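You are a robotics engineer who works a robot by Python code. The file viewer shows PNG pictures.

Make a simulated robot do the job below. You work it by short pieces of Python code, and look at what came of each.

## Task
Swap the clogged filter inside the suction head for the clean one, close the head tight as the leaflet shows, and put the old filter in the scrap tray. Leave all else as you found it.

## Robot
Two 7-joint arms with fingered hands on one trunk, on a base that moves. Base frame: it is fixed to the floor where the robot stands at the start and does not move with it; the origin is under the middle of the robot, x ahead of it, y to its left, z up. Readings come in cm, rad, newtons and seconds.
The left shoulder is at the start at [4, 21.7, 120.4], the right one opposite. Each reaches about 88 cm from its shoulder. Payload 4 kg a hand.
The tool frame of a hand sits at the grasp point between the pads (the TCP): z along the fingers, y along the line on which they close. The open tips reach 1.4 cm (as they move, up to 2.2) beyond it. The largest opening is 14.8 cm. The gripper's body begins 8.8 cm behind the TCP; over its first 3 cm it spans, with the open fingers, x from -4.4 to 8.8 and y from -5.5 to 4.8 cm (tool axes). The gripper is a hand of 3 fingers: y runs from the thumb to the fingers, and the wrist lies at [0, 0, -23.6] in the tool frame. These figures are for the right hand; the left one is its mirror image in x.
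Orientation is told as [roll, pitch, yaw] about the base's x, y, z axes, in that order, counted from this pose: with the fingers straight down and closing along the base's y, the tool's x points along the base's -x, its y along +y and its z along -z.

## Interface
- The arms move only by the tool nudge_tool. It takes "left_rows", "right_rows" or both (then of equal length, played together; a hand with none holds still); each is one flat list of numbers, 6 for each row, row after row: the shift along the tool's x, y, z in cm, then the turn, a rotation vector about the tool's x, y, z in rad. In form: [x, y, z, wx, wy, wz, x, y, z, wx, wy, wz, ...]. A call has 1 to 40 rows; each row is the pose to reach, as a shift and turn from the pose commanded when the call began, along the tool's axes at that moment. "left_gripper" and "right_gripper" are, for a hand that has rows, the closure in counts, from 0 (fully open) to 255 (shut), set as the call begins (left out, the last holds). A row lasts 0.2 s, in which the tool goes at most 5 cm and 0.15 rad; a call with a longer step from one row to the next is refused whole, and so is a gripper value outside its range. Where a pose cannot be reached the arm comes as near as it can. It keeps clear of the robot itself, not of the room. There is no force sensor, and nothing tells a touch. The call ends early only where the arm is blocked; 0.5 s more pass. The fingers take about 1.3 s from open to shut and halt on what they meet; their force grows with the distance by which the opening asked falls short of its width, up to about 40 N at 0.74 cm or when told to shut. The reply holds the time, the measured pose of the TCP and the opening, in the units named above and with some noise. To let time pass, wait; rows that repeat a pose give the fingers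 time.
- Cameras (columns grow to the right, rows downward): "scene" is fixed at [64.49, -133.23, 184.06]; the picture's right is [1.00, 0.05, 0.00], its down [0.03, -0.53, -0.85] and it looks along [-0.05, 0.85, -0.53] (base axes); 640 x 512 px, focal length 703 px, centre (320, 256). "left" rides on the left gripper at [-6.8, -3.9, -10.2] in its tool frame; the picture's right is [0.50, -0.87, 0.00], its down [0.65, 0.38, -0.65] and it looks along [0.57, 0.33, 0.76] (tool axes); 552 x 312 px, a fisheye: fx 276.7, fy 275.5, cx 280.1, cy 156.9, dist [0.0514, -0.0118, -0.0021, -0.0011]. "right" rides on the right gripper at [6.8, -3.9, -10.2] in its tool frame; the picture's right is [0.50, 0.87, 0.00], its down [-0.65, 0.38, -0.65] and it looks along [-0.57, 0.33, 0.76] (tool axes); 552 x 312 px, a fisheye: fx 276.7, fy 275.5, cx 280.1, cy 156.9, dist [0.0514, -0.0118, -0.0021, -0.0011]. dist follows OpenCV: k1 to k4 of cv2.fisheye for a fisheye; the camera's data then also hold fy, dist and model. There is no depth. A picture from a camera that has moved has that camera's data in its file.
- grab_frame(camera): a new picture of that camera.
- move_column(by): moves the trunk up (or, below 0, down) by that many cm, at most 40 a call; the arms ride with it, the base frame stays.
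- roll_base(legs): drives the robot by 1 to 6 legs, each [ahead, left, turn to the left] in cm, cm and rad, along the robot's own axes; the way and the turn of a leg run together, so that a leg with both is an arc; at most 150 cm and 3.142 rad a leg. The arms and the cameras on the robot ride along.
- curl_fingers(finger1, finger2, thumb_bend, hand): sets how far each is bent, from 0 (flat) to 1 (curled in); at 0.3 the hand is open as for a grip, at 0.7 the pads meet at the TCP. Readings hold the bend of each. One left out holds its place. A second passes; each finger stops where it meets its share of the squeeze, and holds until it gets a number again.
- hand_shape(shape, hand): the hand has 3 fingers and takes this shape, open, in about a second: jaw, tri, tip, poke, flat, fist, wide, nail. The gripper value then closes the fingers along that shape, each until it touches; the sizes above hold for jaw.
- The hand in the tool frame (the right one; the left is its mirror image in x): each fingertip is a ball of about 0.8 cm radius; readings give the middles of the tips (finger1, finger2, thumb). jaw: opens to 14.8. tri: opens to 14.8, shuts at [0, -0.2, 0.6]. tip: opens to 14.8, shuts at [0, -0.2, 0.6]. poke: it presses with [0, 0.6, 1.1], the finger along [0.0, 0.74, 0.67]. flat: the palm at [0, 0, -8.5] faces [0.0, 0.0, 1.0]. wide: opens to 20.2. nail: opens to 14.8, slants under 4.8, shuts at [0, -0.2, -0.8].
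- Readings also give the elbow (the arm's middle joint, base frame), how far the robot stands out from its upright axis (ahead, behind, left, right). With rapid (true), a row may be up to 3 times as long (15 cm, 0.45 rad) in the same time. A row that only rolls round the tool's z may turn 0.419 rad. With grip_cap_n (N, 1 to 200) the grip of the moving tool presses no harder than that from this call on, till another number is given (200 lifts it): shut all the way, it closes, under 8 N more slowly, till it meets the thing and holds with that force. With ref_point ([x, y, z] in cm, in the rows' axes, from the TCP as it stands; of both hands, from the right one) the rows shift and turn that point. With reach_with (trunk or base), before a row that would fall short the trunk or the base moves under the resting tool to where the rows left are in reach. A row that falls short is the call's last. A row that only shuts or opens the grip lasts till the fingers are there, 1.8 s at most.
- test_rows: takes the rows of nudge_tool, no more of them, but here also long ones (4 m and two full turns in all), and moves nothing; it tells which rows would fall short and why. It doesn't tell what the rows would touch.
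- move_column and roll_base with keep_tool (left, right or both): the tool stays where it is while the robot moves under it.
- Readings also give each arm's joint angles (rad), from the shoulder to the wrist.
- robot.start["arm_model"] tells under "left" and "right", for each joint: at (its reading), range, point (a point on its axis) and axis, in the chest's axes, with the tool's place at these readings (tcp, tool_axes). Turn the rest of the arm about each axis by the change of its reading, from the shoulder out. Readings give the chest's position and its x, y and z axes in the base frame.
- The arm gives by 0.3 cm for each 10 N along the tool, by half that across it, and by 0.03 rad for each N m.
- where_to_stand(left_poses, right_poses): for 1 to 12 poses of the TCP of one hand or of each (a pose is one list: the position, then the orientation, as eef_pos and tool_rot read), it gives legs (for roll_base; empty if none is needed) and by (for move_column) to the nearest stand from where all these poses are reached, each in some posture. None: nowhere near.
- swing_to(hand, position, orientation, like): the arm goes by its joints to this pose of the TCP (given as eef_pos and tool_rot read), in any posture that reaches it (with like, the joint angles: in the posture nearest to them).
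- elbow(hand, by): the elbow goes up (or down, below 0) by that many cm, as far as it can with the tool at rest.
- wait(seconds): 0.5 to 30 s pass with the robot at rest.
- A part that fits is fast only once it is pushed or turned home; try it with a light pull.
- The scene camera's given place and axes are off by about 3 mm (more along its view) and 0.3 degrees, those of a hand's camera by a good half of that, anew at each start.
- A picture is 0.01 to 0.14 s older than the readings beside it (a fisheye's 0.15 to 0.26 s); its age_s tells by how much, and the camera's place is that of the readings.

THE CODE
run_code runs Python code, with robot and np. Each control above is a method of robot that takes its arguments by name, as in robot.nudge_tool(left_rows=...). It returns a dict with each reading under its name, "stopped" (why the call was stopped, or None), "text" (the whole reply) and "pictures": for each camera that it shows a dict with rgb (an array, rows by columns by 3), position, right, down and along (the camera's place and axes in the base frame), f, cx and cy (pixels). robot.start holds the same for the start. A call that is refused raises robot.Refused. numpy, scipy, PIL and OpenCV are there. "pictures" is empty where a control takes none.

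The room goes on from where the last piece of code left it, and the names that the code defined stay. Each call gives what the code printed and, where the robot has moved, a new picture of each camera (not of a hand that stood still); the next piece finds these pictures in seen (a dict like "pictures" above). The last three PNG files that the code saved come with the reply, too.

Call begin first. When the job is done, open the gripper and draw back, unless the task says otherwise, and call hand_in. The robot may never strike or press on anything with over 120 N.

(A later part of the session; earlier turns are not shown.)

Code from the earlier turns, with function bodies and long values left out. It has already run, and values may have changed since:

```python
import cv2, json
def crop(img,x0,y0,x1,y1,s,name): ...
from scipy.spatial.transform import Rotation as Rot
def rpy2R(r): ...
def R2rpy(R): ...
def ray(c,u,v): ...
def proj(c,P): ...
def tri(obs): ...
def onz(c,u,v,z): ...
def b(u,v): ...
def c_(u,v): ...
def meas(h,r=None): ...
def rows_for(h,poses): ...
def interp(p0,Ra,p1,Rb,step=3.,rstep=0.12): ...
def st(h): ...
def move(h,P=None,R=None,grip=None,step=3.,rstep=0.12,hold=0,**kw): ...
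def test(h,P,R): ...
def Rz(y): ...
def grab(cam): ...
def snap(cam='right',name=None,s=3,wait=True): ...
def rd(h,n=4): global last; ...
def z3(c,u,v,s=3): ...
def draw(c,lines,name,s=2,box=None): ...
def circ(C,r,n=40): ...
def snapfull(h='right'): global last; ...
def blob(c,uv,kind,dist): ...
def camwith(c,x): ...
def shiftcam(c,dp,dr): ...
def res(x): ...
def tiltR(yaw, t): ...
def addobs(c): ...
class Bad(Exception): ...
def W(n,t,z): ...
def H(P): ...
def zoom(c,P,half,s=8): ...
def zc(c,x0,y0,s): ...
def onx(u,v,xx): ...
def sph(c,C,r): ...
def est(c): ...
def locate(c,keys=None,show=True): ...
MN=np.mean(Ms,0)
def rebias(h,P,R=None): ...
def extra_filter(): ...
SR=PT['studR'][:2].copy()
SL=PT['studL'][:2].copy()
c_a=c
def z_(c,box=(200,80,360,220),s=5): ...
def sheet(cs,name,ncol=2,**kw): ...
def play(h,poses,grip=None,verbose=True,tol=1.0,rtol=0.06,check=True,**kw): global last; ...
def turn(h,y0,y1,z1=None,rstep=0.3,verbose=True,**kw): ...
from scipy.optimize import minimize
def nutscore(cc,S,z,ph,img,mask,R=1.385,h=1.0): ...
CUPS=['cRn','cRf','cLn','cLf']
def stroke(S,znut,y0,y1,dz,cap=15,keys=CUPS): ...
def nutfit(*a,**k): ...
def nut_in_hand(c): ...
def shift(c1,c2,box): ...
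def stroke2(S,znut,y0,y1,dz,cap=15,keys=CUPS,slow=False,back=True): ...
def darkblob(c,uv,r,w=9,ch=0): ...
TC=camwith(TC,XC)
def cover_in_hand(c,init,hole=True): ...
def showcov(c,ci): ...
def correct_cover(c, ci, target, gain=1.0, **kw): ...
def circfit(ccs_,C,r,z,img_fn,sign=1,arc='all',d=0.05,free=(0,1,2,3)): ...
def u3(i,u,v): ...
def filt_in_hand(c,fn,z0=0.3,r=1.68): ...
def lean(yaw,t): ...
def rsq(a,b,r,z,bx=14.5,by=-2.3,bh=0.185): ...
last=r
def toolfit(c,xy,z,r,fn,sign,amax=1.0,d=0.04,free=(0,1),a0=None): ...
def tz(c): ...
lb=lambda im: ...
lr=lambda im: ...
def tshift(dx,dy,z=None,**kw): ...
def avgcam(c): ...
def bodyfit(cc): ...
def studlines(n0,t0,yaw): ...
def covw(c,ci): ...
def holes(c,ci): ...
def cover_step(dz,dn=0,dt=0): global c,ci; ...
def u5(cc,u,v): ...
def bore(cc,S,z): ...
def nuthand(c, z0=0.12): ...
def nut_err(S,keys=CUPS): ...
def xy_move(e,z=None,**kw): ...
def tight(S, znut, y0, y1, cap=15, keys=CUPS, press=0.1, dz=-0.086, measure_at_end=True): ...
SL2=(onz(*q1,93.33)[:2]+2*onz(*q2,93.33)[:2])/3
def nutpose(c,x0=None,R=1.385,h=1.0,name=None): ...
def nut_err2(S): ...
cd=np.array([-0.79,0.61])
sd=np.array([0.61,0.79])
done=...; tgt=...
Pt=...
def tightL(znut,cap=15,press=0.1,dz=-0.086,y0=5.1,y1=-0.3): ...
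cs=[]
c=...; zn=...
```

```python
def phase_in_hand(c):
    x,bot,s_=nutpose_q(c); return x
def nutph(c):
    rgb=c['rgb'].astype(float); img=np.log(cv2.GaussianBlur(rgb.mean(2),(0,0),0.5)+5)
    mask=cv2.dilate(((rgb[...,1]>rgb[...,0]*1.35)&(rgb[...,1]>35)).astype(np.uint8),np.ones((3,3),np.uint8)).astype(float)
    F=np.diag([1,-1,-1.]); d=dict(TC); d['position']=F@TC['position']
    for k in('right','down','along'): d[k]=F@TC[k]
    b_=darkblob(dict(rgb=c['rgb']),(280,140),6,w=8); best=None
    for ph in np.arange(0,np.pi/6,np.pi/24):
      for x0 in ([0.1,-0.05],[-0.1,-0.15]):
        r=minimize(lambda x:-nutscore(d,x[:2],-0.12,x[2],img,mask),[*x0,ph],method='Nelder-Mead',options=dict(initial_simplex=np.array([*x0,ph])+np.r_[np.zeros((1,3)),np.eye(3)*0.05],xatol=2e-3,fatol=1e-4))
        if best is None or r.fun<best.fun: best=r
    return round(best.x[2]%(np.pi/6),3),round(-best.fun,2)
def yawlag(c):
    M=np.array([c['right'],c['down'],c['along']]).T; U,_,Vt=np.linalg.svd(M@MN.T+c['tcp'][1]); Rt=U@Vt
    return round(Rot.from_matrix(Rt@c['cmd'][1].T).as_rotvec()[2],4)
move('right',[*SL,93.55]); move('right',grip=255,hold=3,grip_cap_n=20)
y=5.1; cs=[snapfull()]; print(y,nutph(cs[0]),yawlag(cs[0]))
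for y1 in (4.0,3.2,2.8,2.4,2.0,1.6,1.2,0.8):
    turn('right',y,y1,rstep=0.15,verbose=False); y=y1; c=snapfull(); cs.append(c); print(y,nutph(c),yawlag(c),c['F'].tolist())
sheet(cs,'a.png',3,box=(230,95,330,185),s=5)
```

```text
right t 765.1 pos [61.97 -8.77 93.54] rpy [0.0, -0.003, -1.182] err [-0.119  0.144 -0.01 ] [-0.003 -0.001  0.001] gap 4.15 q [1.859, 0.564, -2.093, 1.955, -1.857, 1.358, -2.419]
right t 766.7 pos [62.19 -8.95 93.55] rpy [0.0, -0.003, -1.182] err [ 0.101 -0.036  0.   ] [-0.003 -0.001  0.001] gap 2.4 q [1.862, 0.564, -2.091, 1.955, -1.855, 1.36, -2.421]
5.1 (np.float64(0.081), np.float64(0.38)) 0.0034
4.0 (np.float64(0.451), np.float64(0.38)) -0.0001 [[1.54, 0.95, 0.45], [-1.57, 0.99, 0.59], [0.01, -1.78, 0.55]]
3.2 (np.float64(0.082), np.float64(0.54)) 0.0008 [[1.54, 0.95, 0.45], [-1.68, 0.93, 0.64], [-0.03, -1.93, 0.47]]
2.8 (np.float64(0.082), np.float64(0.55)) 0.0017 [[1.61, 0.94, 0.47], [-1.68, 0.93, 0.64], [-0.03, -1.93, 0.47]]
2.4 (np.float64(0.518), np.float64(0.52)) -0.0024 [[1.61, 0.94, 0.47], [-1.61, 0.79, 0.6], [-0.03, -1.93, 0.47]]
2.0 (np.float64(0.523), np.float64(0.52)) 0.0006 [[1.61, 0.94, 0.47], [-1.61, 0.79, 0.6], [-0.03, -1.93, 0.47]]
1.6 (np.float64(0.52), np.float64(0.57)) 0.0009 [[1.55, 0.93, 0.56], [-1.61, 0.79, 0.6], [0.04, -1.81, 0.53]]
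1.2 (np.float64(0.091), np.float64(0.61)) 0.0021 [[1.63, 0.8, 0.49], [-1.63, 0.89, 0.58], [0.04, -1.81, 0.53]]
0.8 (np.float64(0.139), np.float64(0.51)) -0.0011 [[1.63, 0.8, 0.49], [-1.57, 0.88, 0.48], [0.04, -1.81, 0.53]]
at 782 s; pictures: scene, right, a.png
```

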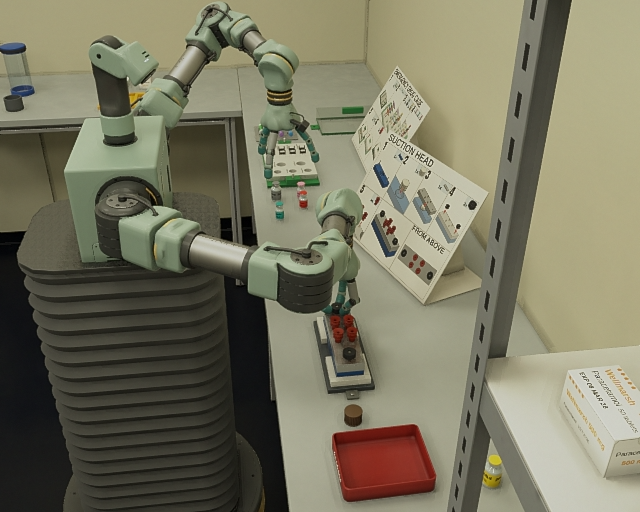

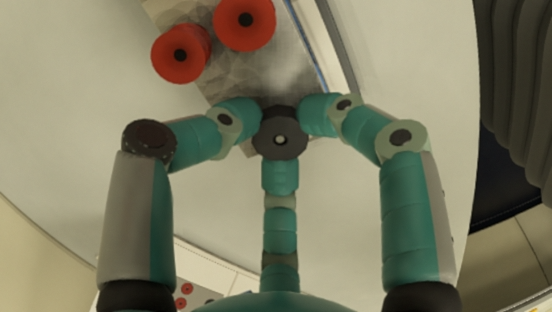

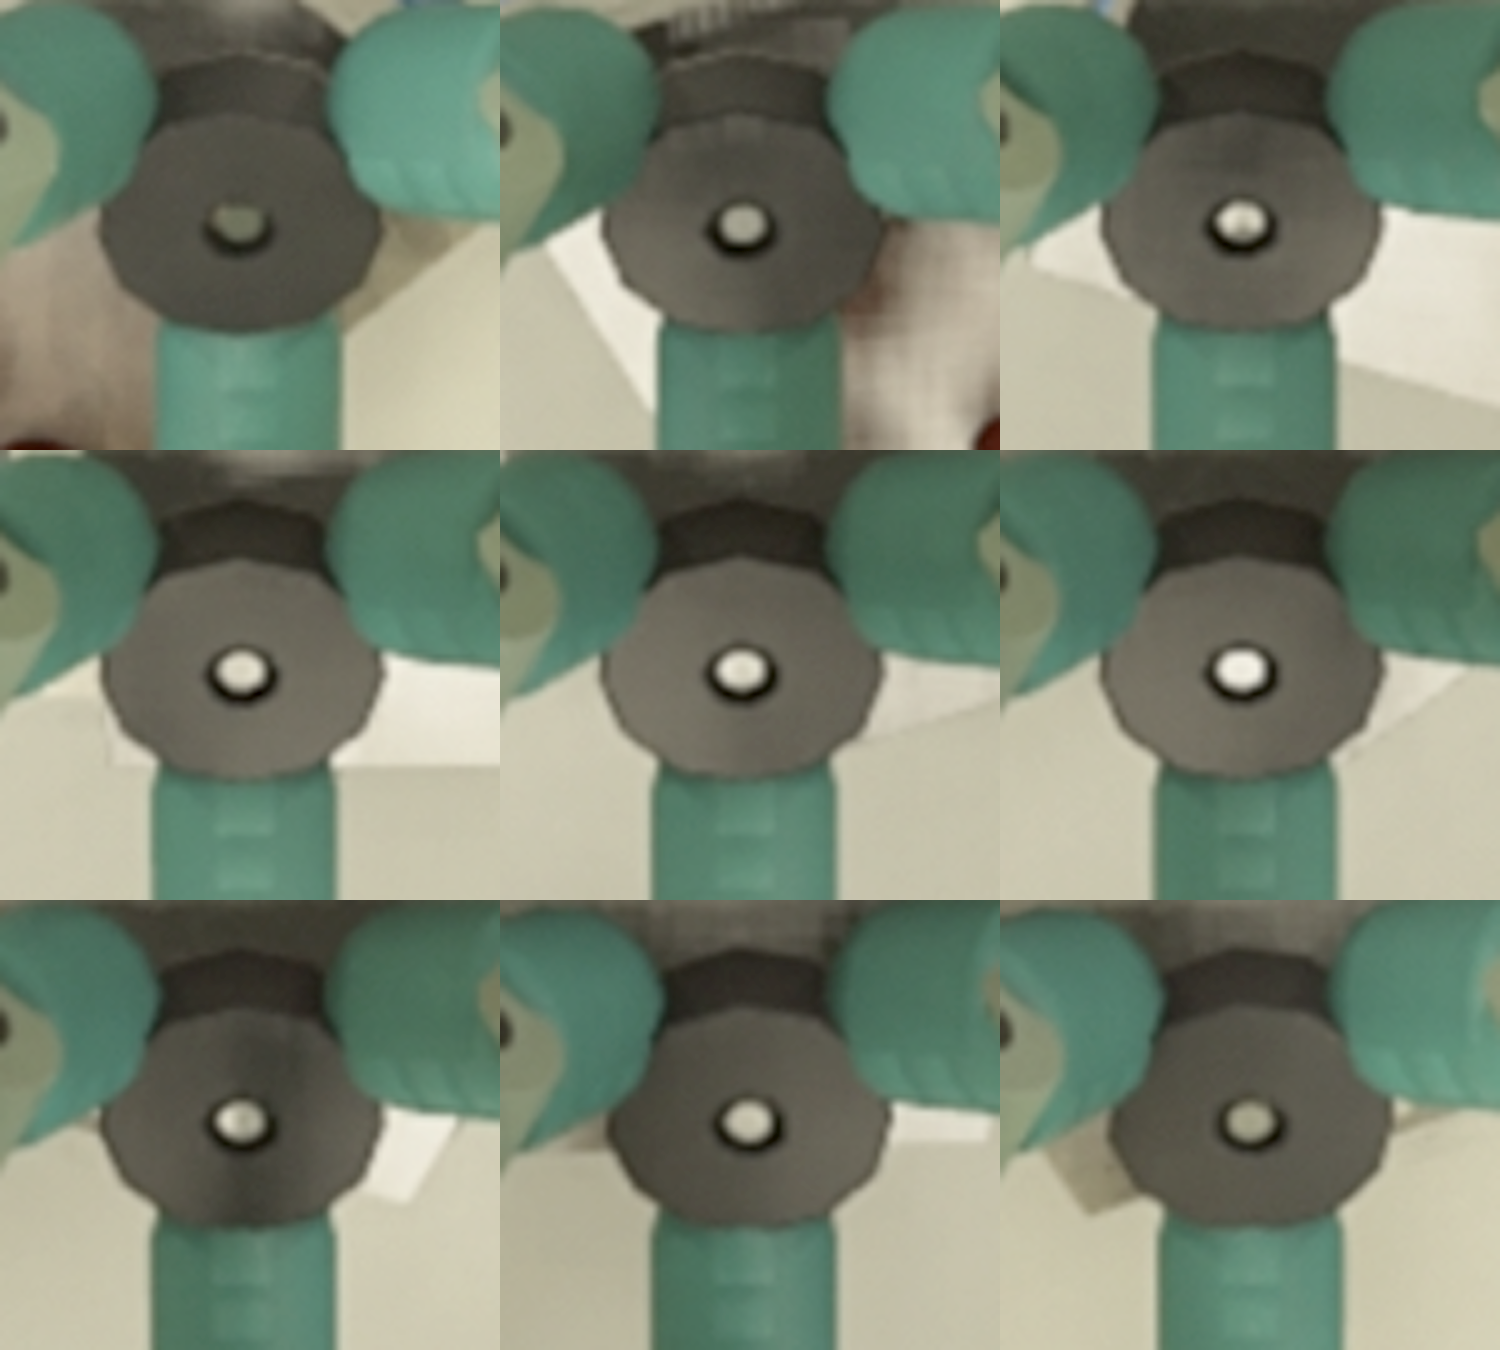

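```python
def worldph(c):
    ph,s_=nutph(c); yw=R2rpy(c['cmd'][1])[2]; return ph,round((ph+yw)%(np.pi/6),3),s_
cs=[c]; print(y,worldph(c))
for y1 in (0.65,0.5,0.35,0.2,0.05):
    turn('right',y,y1,rstep=0.075,verbose=False); y=y1; c=snapfull(); cs.append(c); print(y,worldph(c),yawlag(c),c['F'].tolist())
sheet(cs,'a.png',3,box=(230,95,330,185),s=5)
```

```text
0.8 (np.float64(0.139), np.float64(0.415), np.float64(0.51))
0.65 (np.float64(0.09), np.float64(0.216), np.float64(0.51)) 0.0029 [[1.63, 0.8, 0.49], [-1.56, 0.96, 0.49], [0.04, -1.81, 0.53]]
0.5 (np.float64(0.137), np.float64(0.113), np.float64(0.58)) 0.0041 [[1.59, 0.88, 0.51], [-1.58, 0.91, 0.52], [0.04, -1.81, 0.53]]
0.35 (np.float64(0.138), np.float64(0.488), np.float64(0.46)) 0.0046 [[1.59, 0.88, 0.51], [-1.58, 0.91, 0.52], [0.04, -1.81, 0.53]]
0.2 (np.float64(0.137), np.float64(0.337), np.float64(0.6)) 0.0068 [[1.59, 0.88, 0.51], [-1.46, 0.93, 0.48], [0.04, -1.81, 0.53]]
0.05 (np.float64(0.136), np.float64(0.186), np.float64(0.61)) 0.012 [[1.59, 0.88, 0.51], [-1.46, 0.93, 0.48], [0.04, -1.81, 0.53]]
at 789 s; pictures: scene, right, a.png
```

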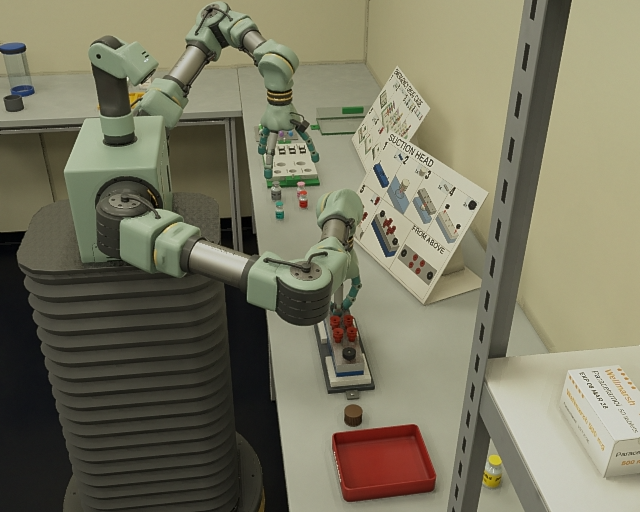

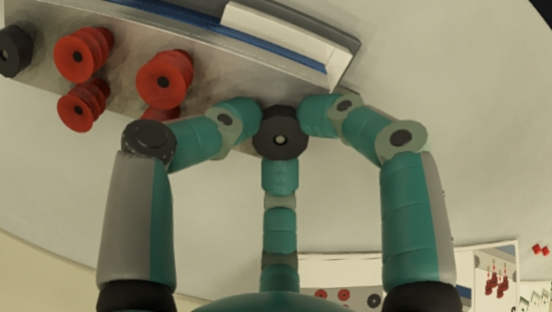

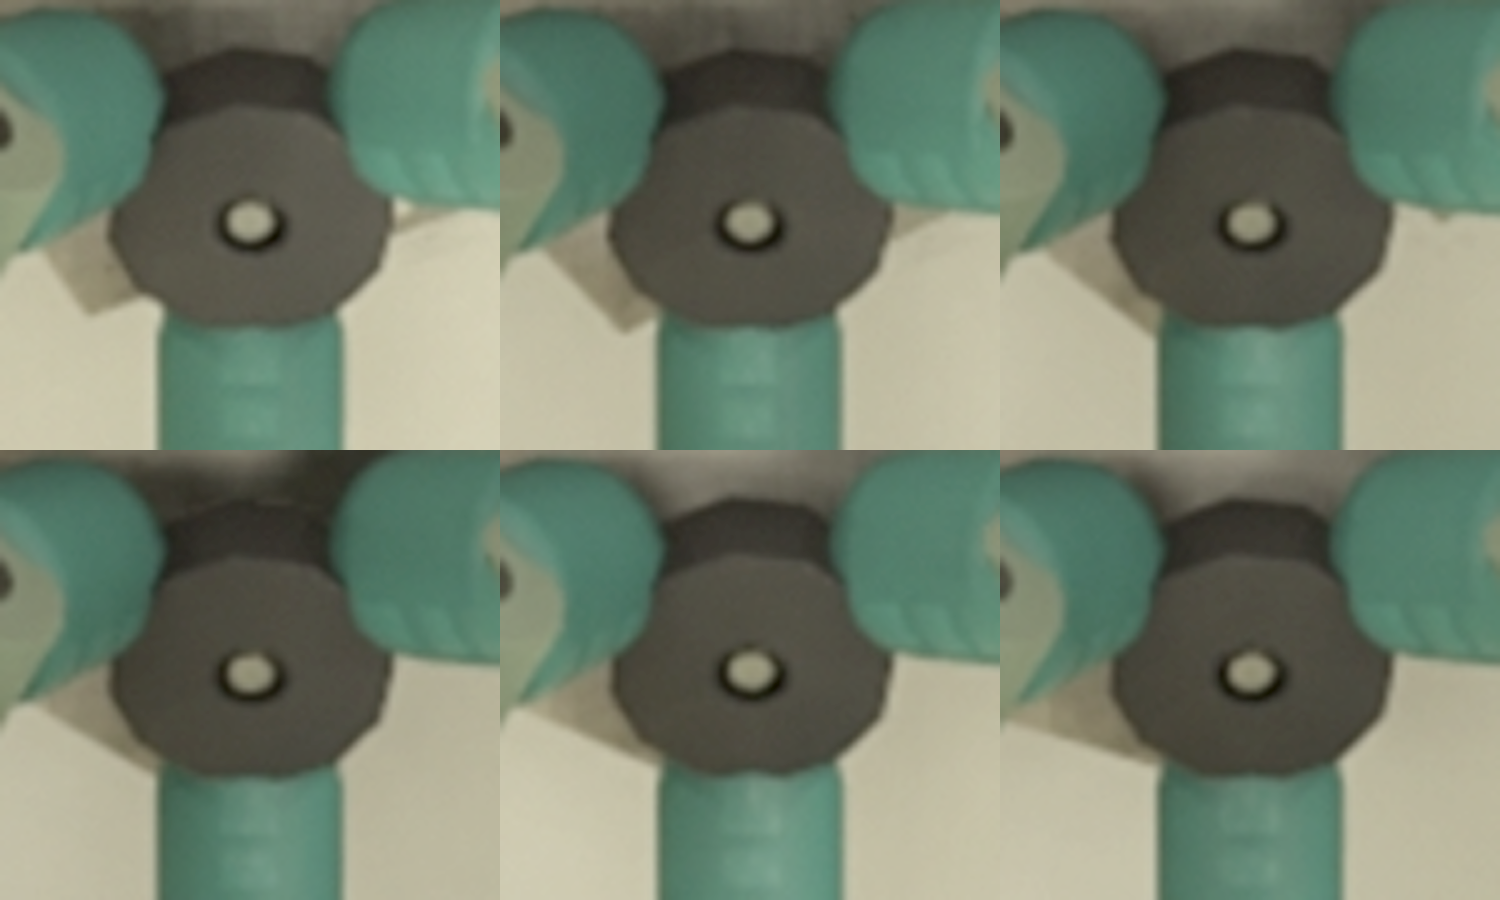

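```python
cs=[c]
for y1 in (-0.1,-0.25,-0.4):
    turn('right',y,y1,rstep=0.075,verbose=False); y=y1; c=snapfull(); cs.append(c); print(y,worldph(c),yawlag(c),c['F'].tolist(),last['right_joint angles'][6])
sheet(cs,'a.png',2,box=(230,95,330,185),s=6)
```

```text
-0.1 (np.float64(0.167), np.float64(0.067), np.float64(0.59)) 0.0035 [[1.59, 0.88, 0.51], [-1.46, 0.93, 0.48], [0.04, -1.81, 0.53]] 2.492
-0.25 (np.float64(0.174), np.float64(0.448), np.float64(0.58)) 0.0066 [[1.59, 0.88, 0.51], [-1.58, 0.93, 0.62], [0.04, -1.81, 0.53]] 2.625
-0.4 (np.float64(0.177), np.float64(0.301), np.float64(0.52)) 0.0106 [[1.59, 0.88, 0.51], [-1.5, 0.9, 0.48], [0.04, -1.81, 0.53]] 2.749
at 794 s; pictures: scene, right, a.png
```

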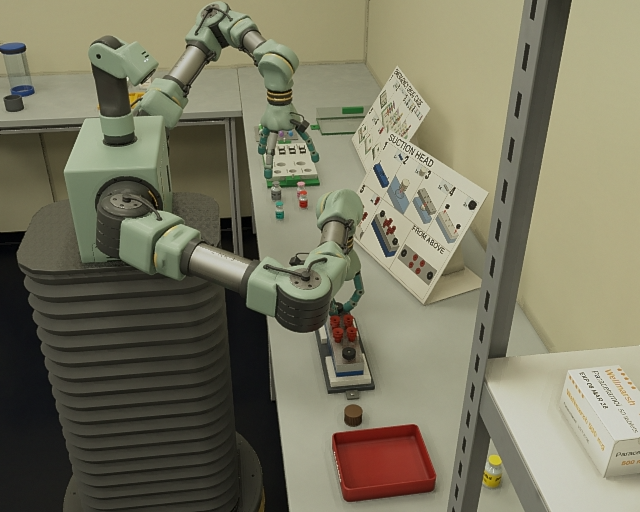

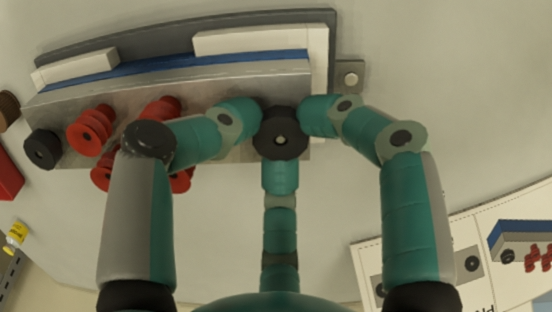

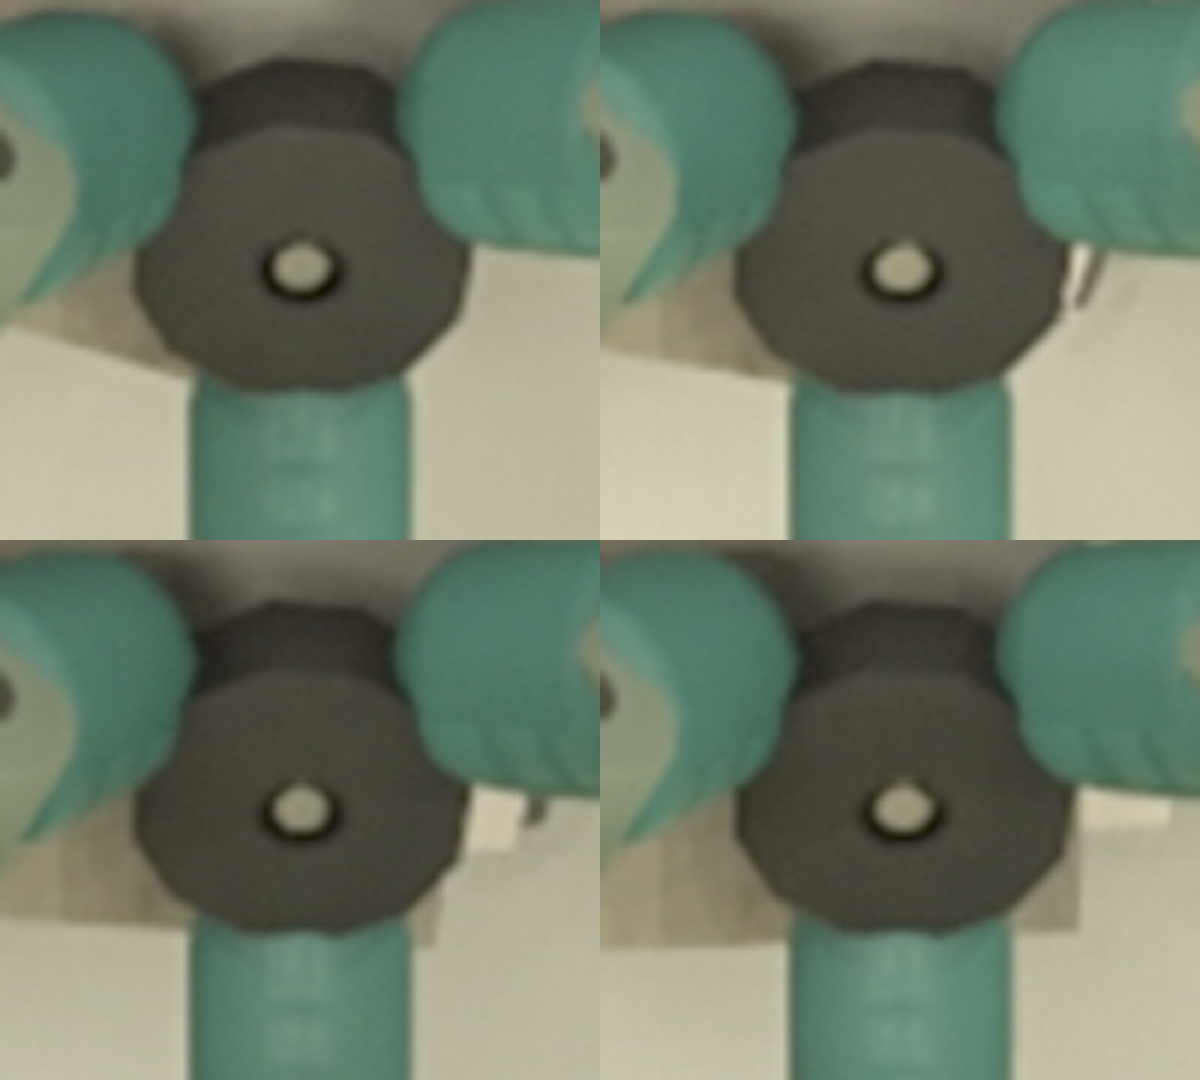

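```python
move('right',grip=186,hold=2); cLn=snapfull()
def tipoff(c):
    # height of the nut's top relative to the stud tip, from the outline and the bright tip alone
    cc=avgcam(c); S=c['cmd'][0][:2]; b_=blob(c,proj(cc,[*S,93.33]),'s',13.)
    P=onz(cc,*b_,93.33); return nutfit(cc,P[:2],93.4,0.25)
print('start R',tipoff(c_a),'now L',tipoff(cLn))
tshift(0,0,97,step=1,verbose=False); move('right',[*SR,97]); turn('right',-0.4,4.9,rstep=0.35,verbose=False); move('right',[*SR,93.65],step=0.8)
cRn=snapfull(); print('now R',tipoff(cRn))
sheet([c_a,cLn,cRn],'a.png',3,box=(240,100,320,175),s=7)
```

```text
right t 795.9 pos [62.06 -8.79 93.47] rpy [-0.003, 0.005, -0.399] err [-0.029  0.124 -0.08 ] [-0.001  0.006  0.001] gap 4.03 q [1.384, 0.637, -1.401, 1.955, -2.389, 2.068, 2.758]
start R (93.411, 0.186, 0.016, 0.5) now L (93.41, 0.341, -0.004, 0.45)
right t 800.5 pos [ 65.05 -24.35  97.21] rpy [-0.003, 0.005, -0.399] err [ 0.031 -0.12   0.21 ] [-0.001  0.006  0.001] gap 4.03 q [1.468, 1.011, -1.398, 1.93, -2.283, 2.054, 2.382]
right t 806.1 pos [ 64.91 -24.14  93.63] rpy [0.001, 0.0, -1.381] err [-0.109  0.09  -0.02 ] [ 0.    -0.001  0.002] gap 4.03 q [1.871, 0.965, -2.066, 1.939, -1.946, 1.524, -2.665]
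now R (93.481, 0.126, 0.017, 0.57)
at 807 s; pictures: scene, right, a.png
```

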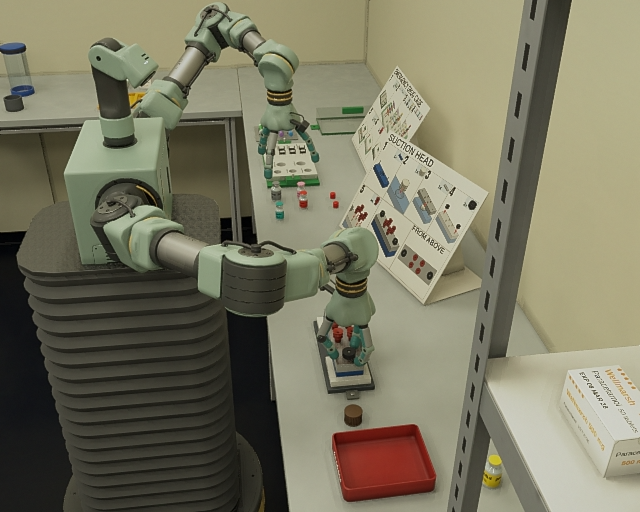

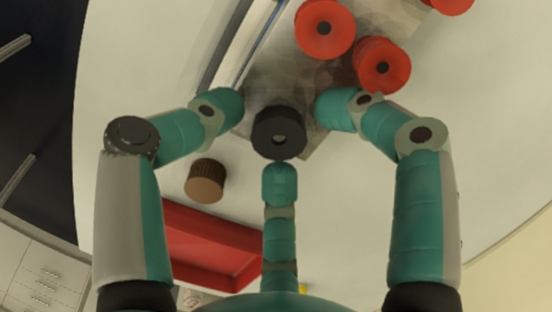

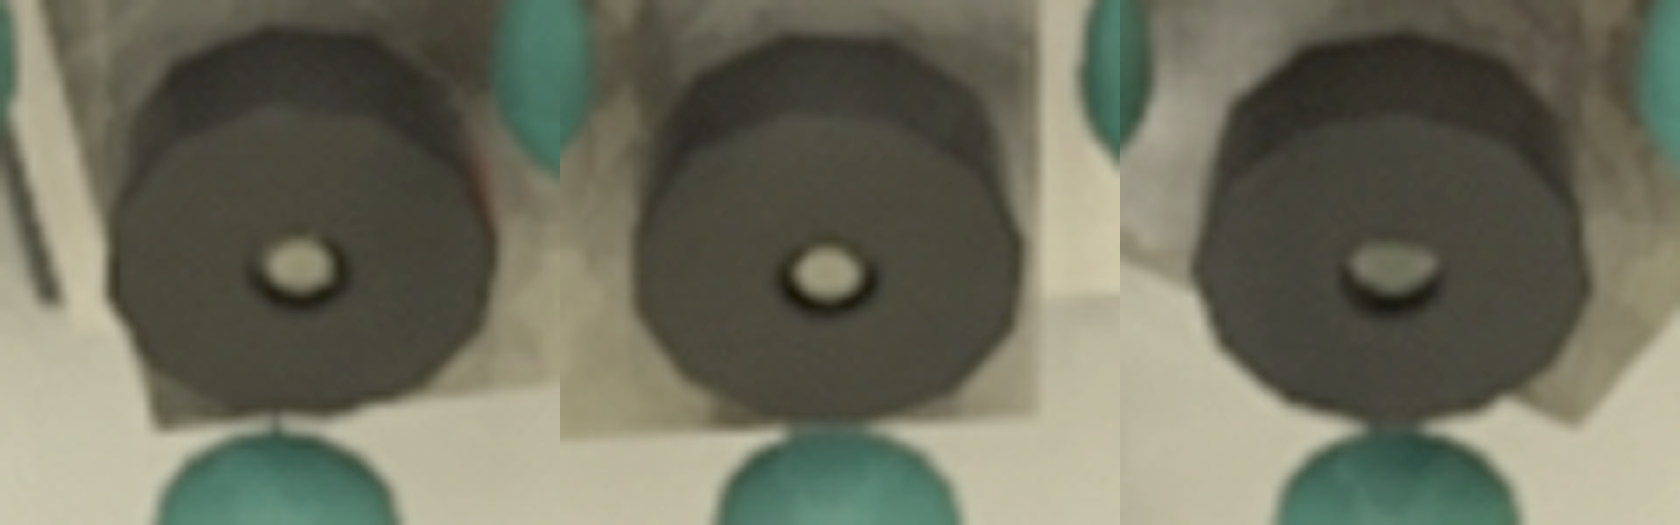

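```python
move('right',[*SR,93.58]); move('right',grip=255,hold=3,grip_cap_n=20)
y=4.9; cs=[snapfull()]; print(y,worldph(cs[0]),yawlag(cs[0]))
for y1 in (3.0,2.2,1.6,1.2,0.8,0.4,0.0,-0.3,-0.6):
    turn('right',y,y1,rstep=0.15,verbose=False,z1=93.52); y=y1; c=snapfull(); cs.append(c); print(y,worldph(c),yawlag(c))
sheet(cs[1:],'a.png',3,box=(230,95,330,185),s=5)
```

```text
right t 807.1 pos [ 64.91 -24.16  93.63] rpy [0.001, 0.0, -1.381] err [-0.109  0.07   0.05 ] [ 0.    -0.001  0.002] gap 3.93 q [1.871, 0.965, -2.065, 1.939, -1.946, 1.522, -2.667]
right t 809.1 pos [ 64.96 -24.17  93.59] rpy [0.001, 0.0, -1.381] err [-0.059  0.06   0.01 ] [ 0.    -0.001  0.002] gap 2.17 q [1.869, 0.965, -2.066, 1.937, -1.946, 1.52, -2.667]
4.9 (np.float64(0.45), np.float64(0.114), np.float64(0.56)) 0.0028
3.0 (np.float64(0.401), np.float64(0.259), np.float64(0.59)) 0.0048
2.2 (np.float64(0.405), np.float64(0.511), np.float64(0.53)) 0.0029
1.6 (np.float64(0.409), np.float64(0.438), np.float64(0.6)) -0.0018
1.2 (np.float64(0.376), np.float64(0.005), np.float64(0.51)) 0.0043
0.8 (np.float64(0.411), np.float64(0.164), np.float64(0.41)) 0.0017
0.4 (np.float64(0.077), np.float64(0.477), np.float64(0.43)) 0.0034
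0.0 (np.float64(0.086), np.float64(0.086), np.float64(0.47)) 0.0019
-0.3 (np.float64(0.221), np.float64(0.445), np.float64(0.47)) 0.0012
-0.6 (np.float64(0.222), np.float64(0.146), np.float64(0.57)) 0.0008
at 827 s; pictures: scene, right, a.png
```

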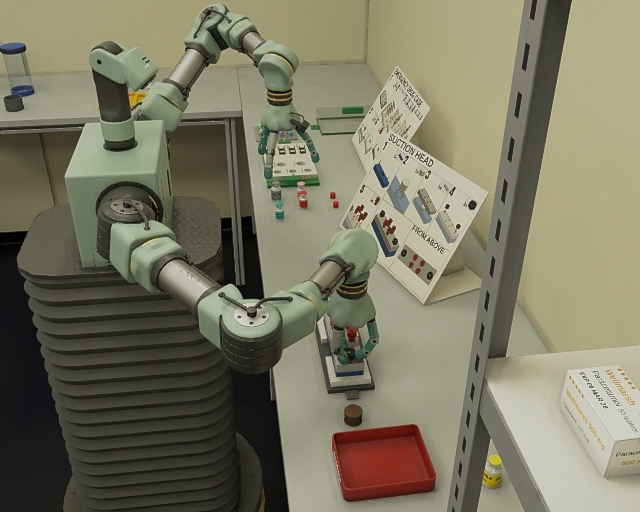

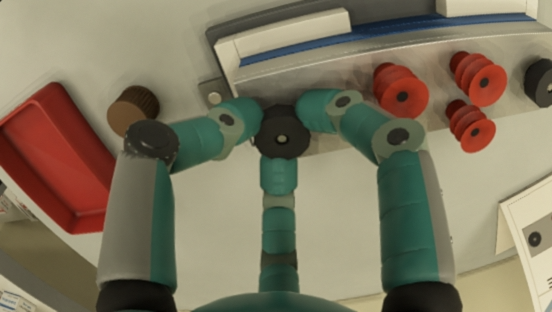

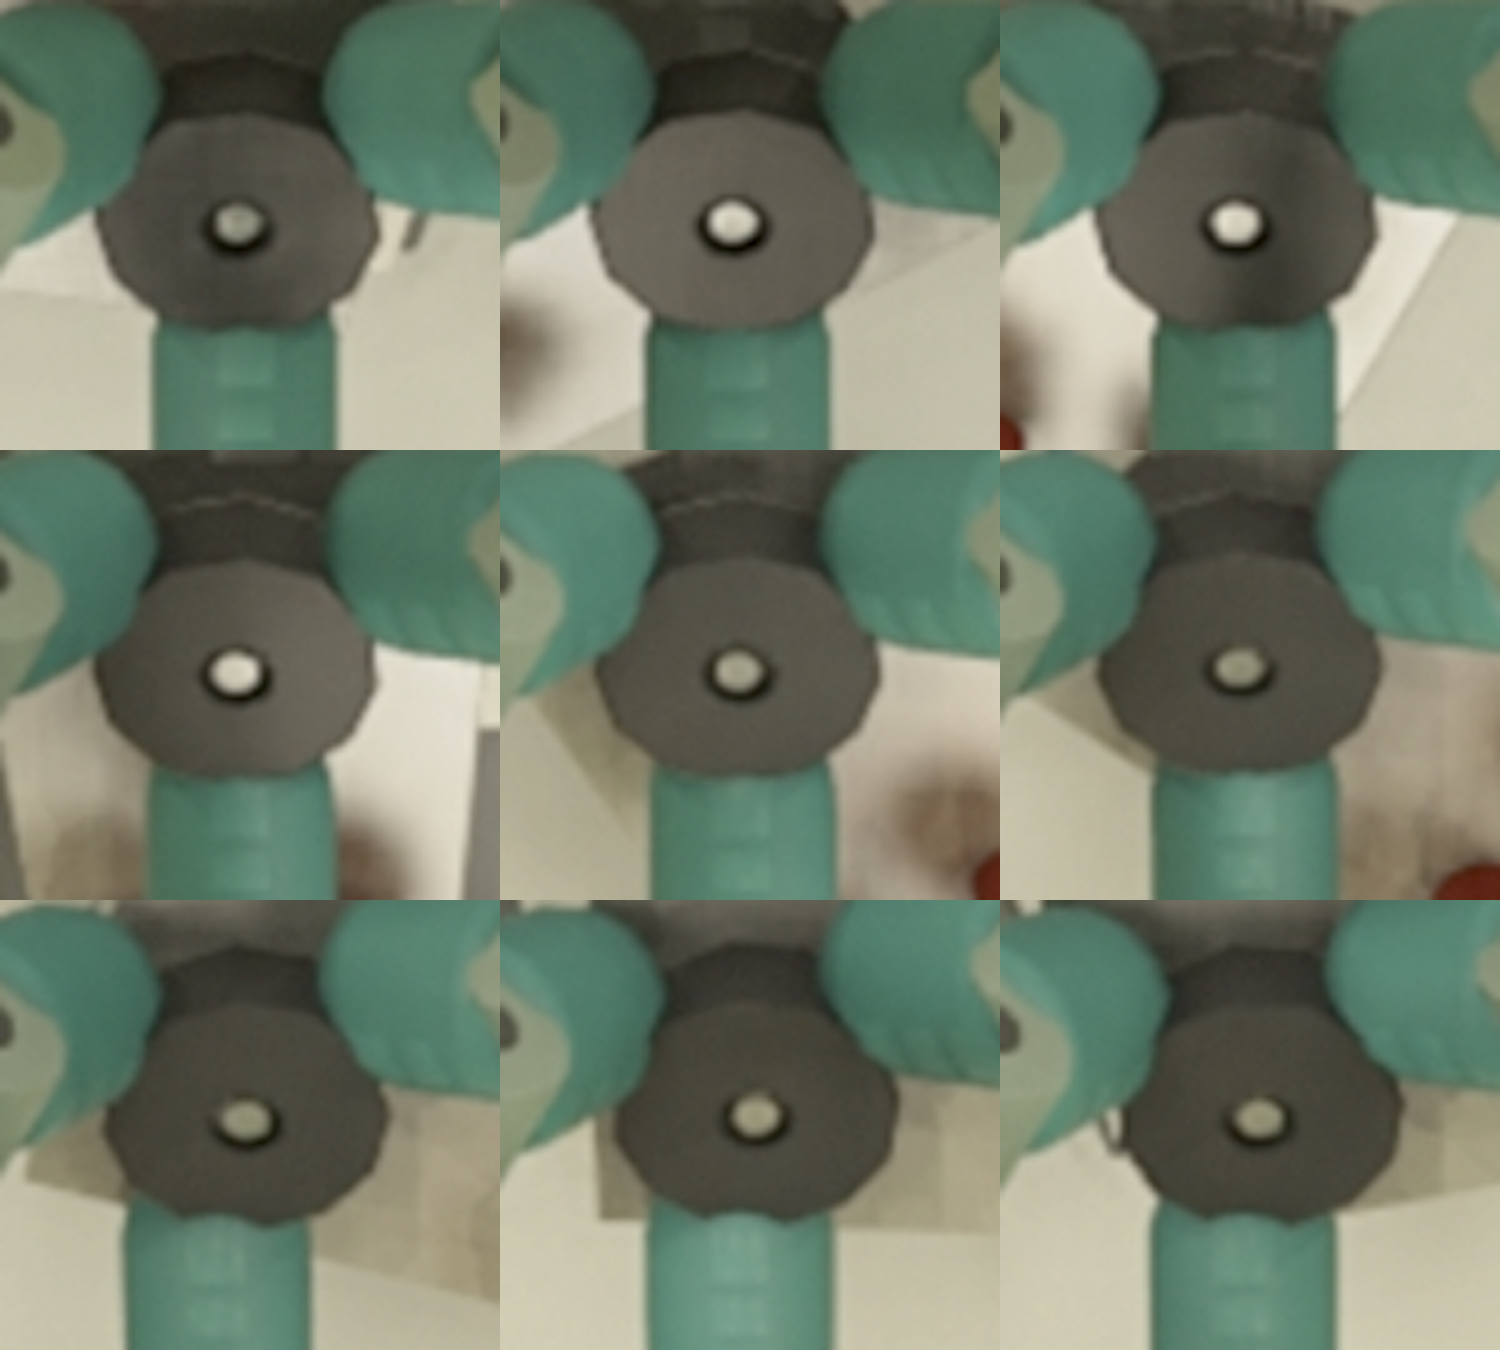

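```python
def finaltight(S,yfrom,ystart,n,cap,step=0.15,z=93.52):
    move('right',grip=186,hold=2,verbose=False); c=snapfull(); print('open',tipoff(c))
    move('right',[*S,z],verbose=False); turn('right',yfrom,ystart,rstep=0.35,verbose=False)
    move('right',grip=255,hold=3,grip_cap_n=cap,verbose=False)
    y=ystart; cs=[snapfull()]; w0=worldph(cs[0]); print(round(y,2),*w0,yawlag(cs[0])); still=0; tot=0
    for i in range(n):
        turn('right',y,y-step,rstep=0.075,verbose=False); y-=step; c=snapfull(); cs.append(c); w=worldph(c)
        adv=(w0[1]-w[1]+0.16)%(np.pi/6)-0.16; w0=w; tot+=adv
        print(round(y,2),*w,'advance',round(adv,2),'sum',round(tot,2),'lag',yawlag(c))
        still=still+1 if adv<0.05 else 0
        if still>=3: break
    return y,cs
y,cs=finaltight(SR,-0.6,3.6,12,25)
sheet(cs,'a.png',4,box=(230,95,330,185),s=4)
```

```text
open (93.404, 0.143, 0.009, 0.5)
3.6 0.196 0.131 0.74 -0.0012
3.45 0.335 0.12 0.7 advance 0.01 sum 0.01 lag 0.0069
3.3 0.389 0.024 0.62 advance 0.1 sum 0.11 lag 0.0088
3.15 0.403 0.411 0.59 advance 0.14 sum 0.24 lag 0.008
3.0 0.47 0.328 0.51 advance 0.08 sum 0.33 lag 0.003
2.85 0.215 0.447 0.55 advance -0.12 sum 0.21 lag 0.006
2.7 0.382 0.464 0.55 advance -0.02 sum 0.19 lag 0.0129
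2.55 0.407 0.339 0.58 advance 0.13 sum 0.32 lag 0.0102
2.4 0.383 0.165 0.59 advance 0.17 sum 0.49 lag 0.0103
2.25 0.372 0.004 0.6 advance 0.16 sum 0.65 lag 0.0121
2.1 0.292 0.298 0.16 advance 0.23 sum 0.88 lag -0.0088
1.95 0.489 0.345 0.16 advance -0.05 sum 0.83 lag -0.0035
1.8 0.221 0.45 0.3 advance -0.11 sum 0.73 lag -0.0027
at 854 s; pictures: scene, right, a.png
```

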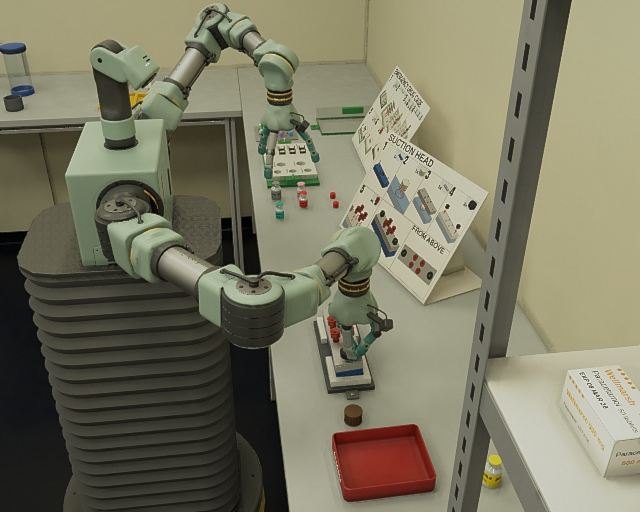

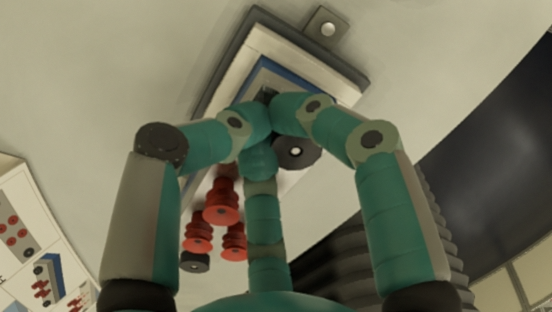

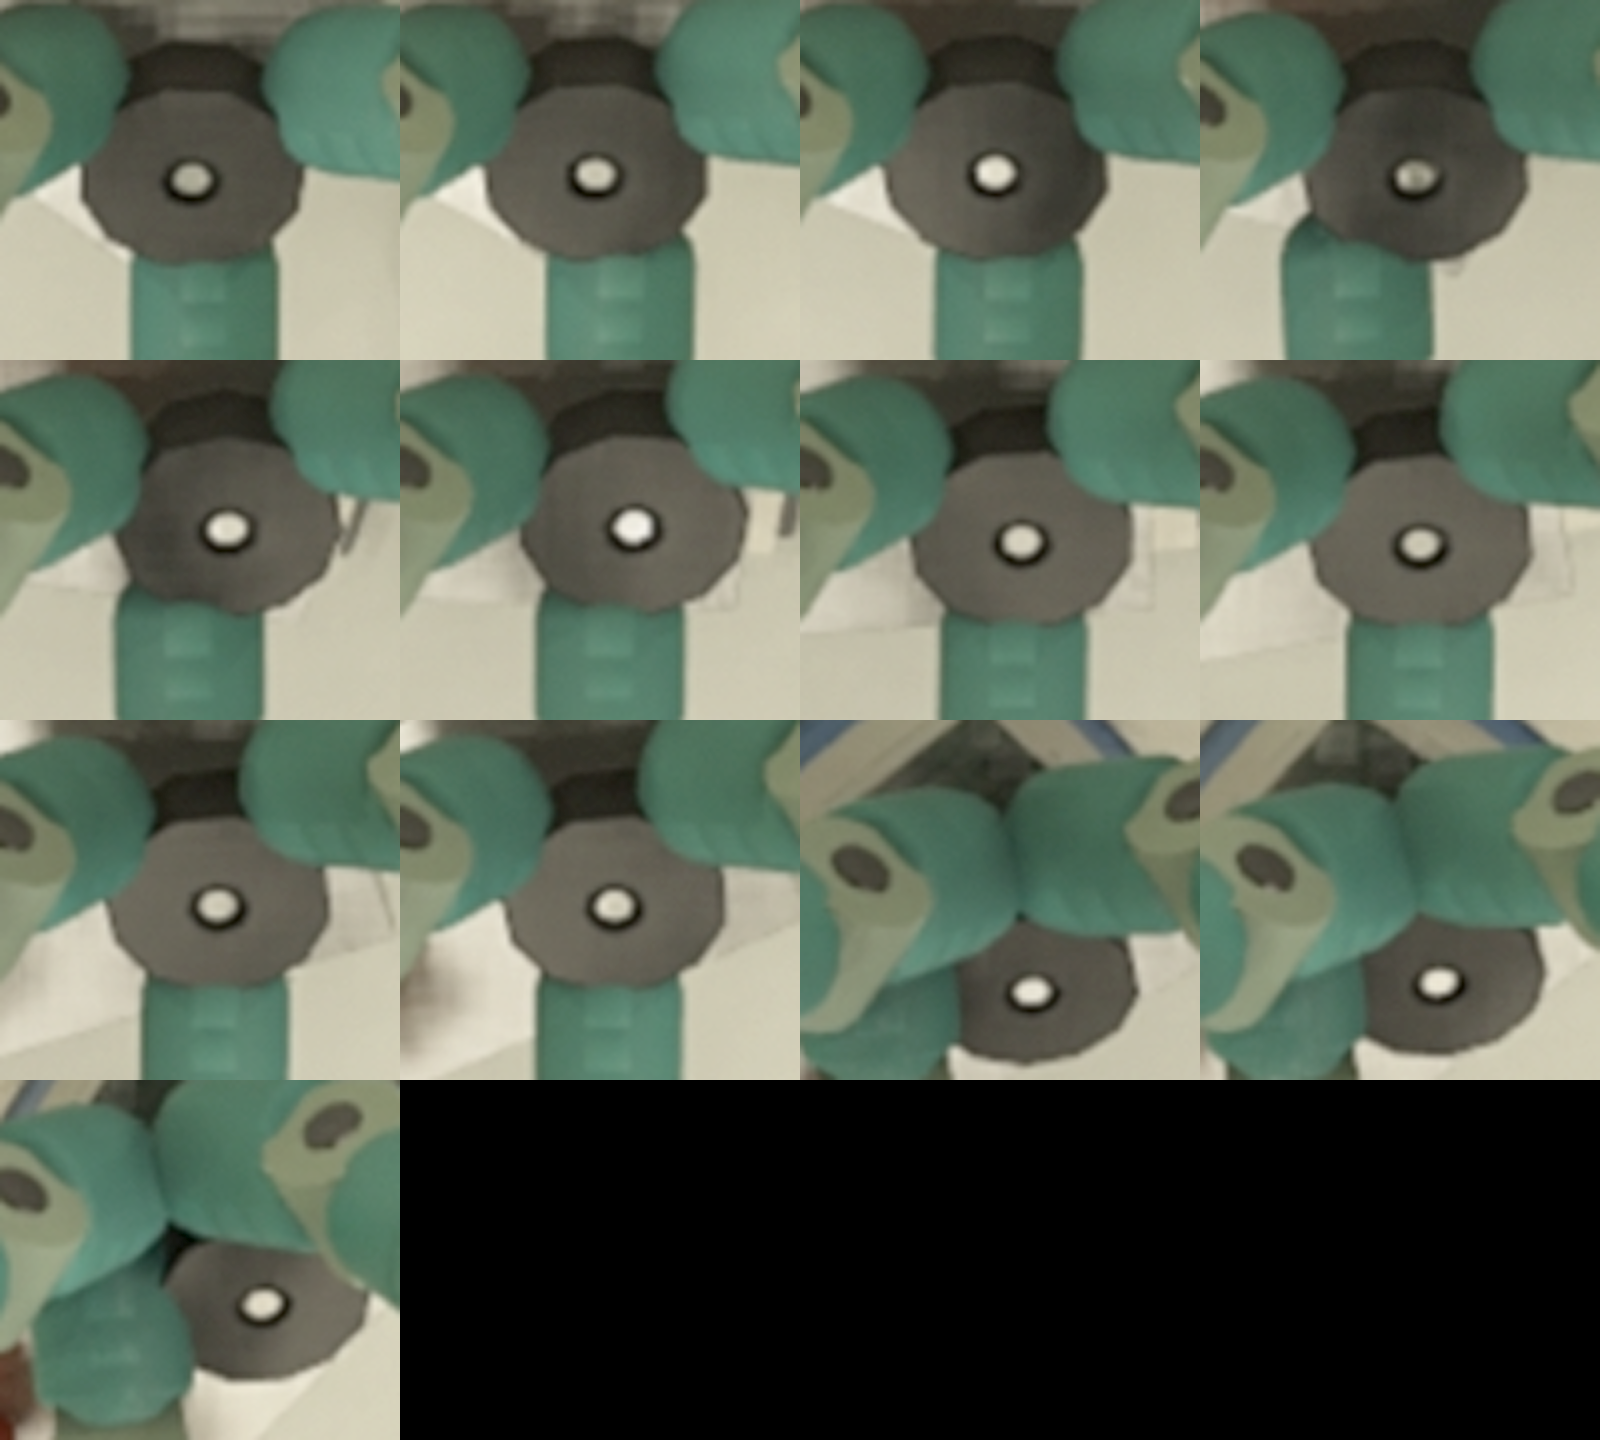

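```python
st('right'); print(last['right_fingertips'])
move('right',grip=190,hold=2); c=snapfull(); print(tipoff(c))
move('right',[*SR,98],step=1); c2=snapfull(); Pt,Rt,cc=locate(c2,CUPS+['studR','studL'])
sheet([c,c2],'a.png',1,box=(130,0,430,290),s=3)
```

```text
right t 853.7 pos [ 65.56 -24.25  93.96] rpy [-0.011, 0.003, 1.797] err [ 0.541 -0.02   0.44 ] [-0.    -0.011 -0.003] gap 0.46 q [1.632, 1.012, -1.705, 1.929, -2.135, 1.777, 0.326]
[[1.0, -0.43, 0.56], [-1.07, -0.72, 0.63], [-0.01, -1.36, 0.55]]
right t 855.2 pos [ 64.82 -24.22  93.54] rpy [0.001, -0.003, 1.802] err [-0.199  0.01   0.02 ] [0.003 0.002 0.002] gap 3.72 q [1.625, 1.011, -1.709, 1.934, -2.128, 1.775, 0.326]
(93.422, 0.51, -0.008, 0.57)
right t 857.2 pos [ 64.9  -24.24  97.89] rpy [0.001, -0.003, 1.802] err [-0.119 -0.01  -0.11 ] [0.003 0.002 0.002] gap 3.72 q [1.723, 1.011, -1.695, 1.934, -2.093, 1.874, 0.274]
vis ['cRn', 'cRf', 'cLn', 'cLf', 'studR', 'studL'] TCP [ 65.002 -24.161  98.024] read [ 64.9  -24.25  97.88] cmd [ 65.019 -24.23   98.   ] rpy [ 0.004 -0.001  1.807] res 0.6676206998738508
at 858 s; pictures: scene, right, a.png
```

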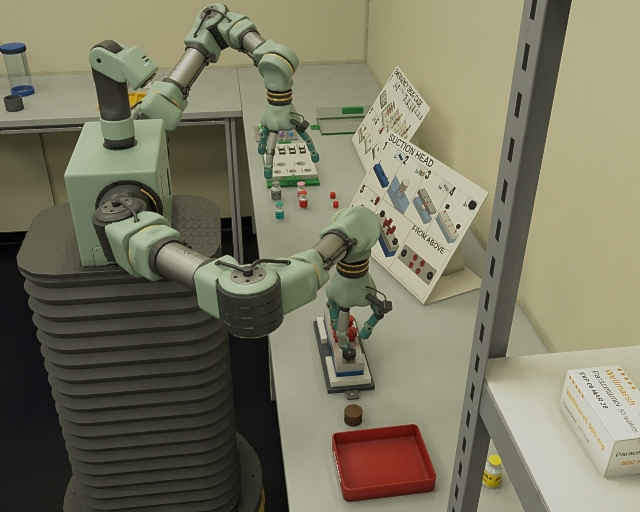

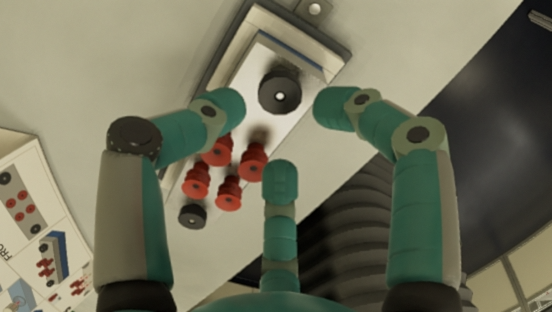

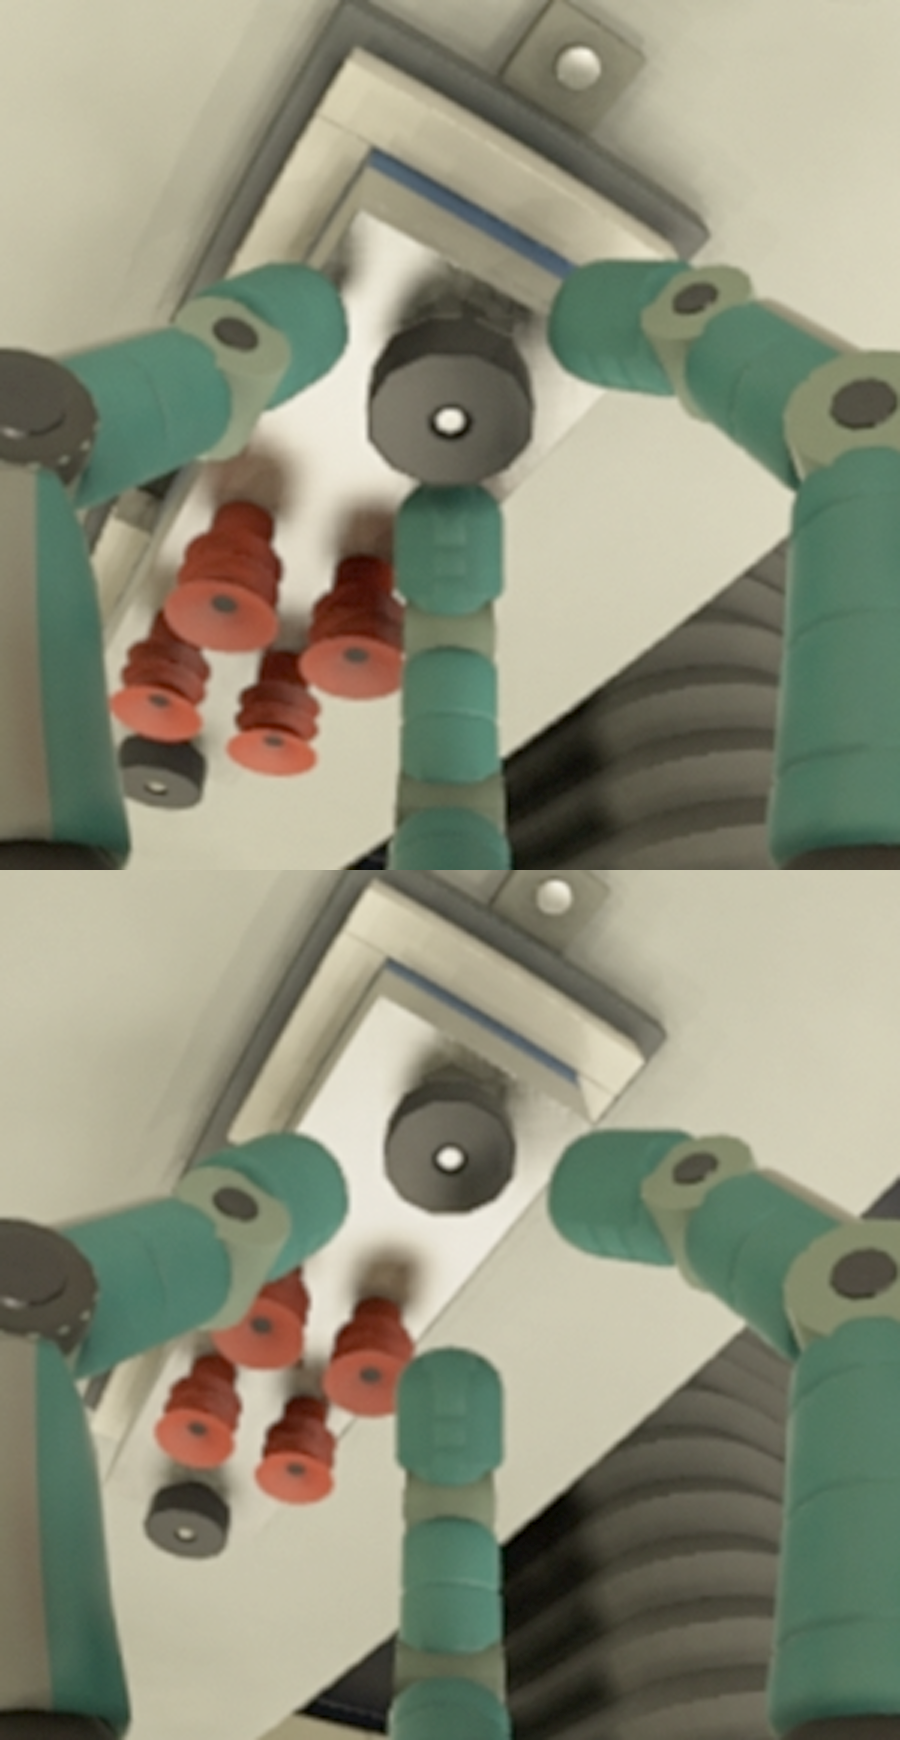

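```python
def short(S,y0,d=0.45,cap=25,z=93.45):
    move('right',[*S,z],verbose=False,step=0.8)
    ca=snapfull(); fa=tipoff(ca)
    move('right',grip=255,hold=3,grip_cap_n=cap,verbose=False)
    turn('right',y0,y0-d,rstep=0.06,verbose=False); cm=snapfull(); lag=yawlag(cm)
    move('right',grip=188,hold=2,verbose=False); turn('right',y0-d,y0,rstep=0.2,verbose=False)
    cb=snapfull(); fb=tipoff(cb); adv=(fa[1]-fb[1]+0.07)%(np.pi/6)-0.07
    print('before',fa,'after',fb,'advance',round(adv,3),'lag',lag); return adv,cm
move('right',[*SL,98]); turn('right',1.8,2.8,verbose=False)
cs=[]
for i in range(4):
    adv,cm=short(SL,2.8); cs.append(cm)
    if adv<0.08: break
sheet(cs,'a.png',4,box=(230,95,330,185),s=4)
```

```text
right t 860.1 pos [62.21 -8.79 97.93] rpy [0.003, -0.002, 1.802] err [ 0.121  0.124 -0.07 ] [0.001 0.003 0.002] gap 3.72 q [1.688, 0.642, -1.635, 1.95, -2.079, 1.868, 0.665]
before (93.418, 0.288, -0.006, 0.69) after (93.419, 0.261, -0.004, 0.7) advance 0.027 lag 0.0102
at 871 s; pictures: scene, right, a.png
```

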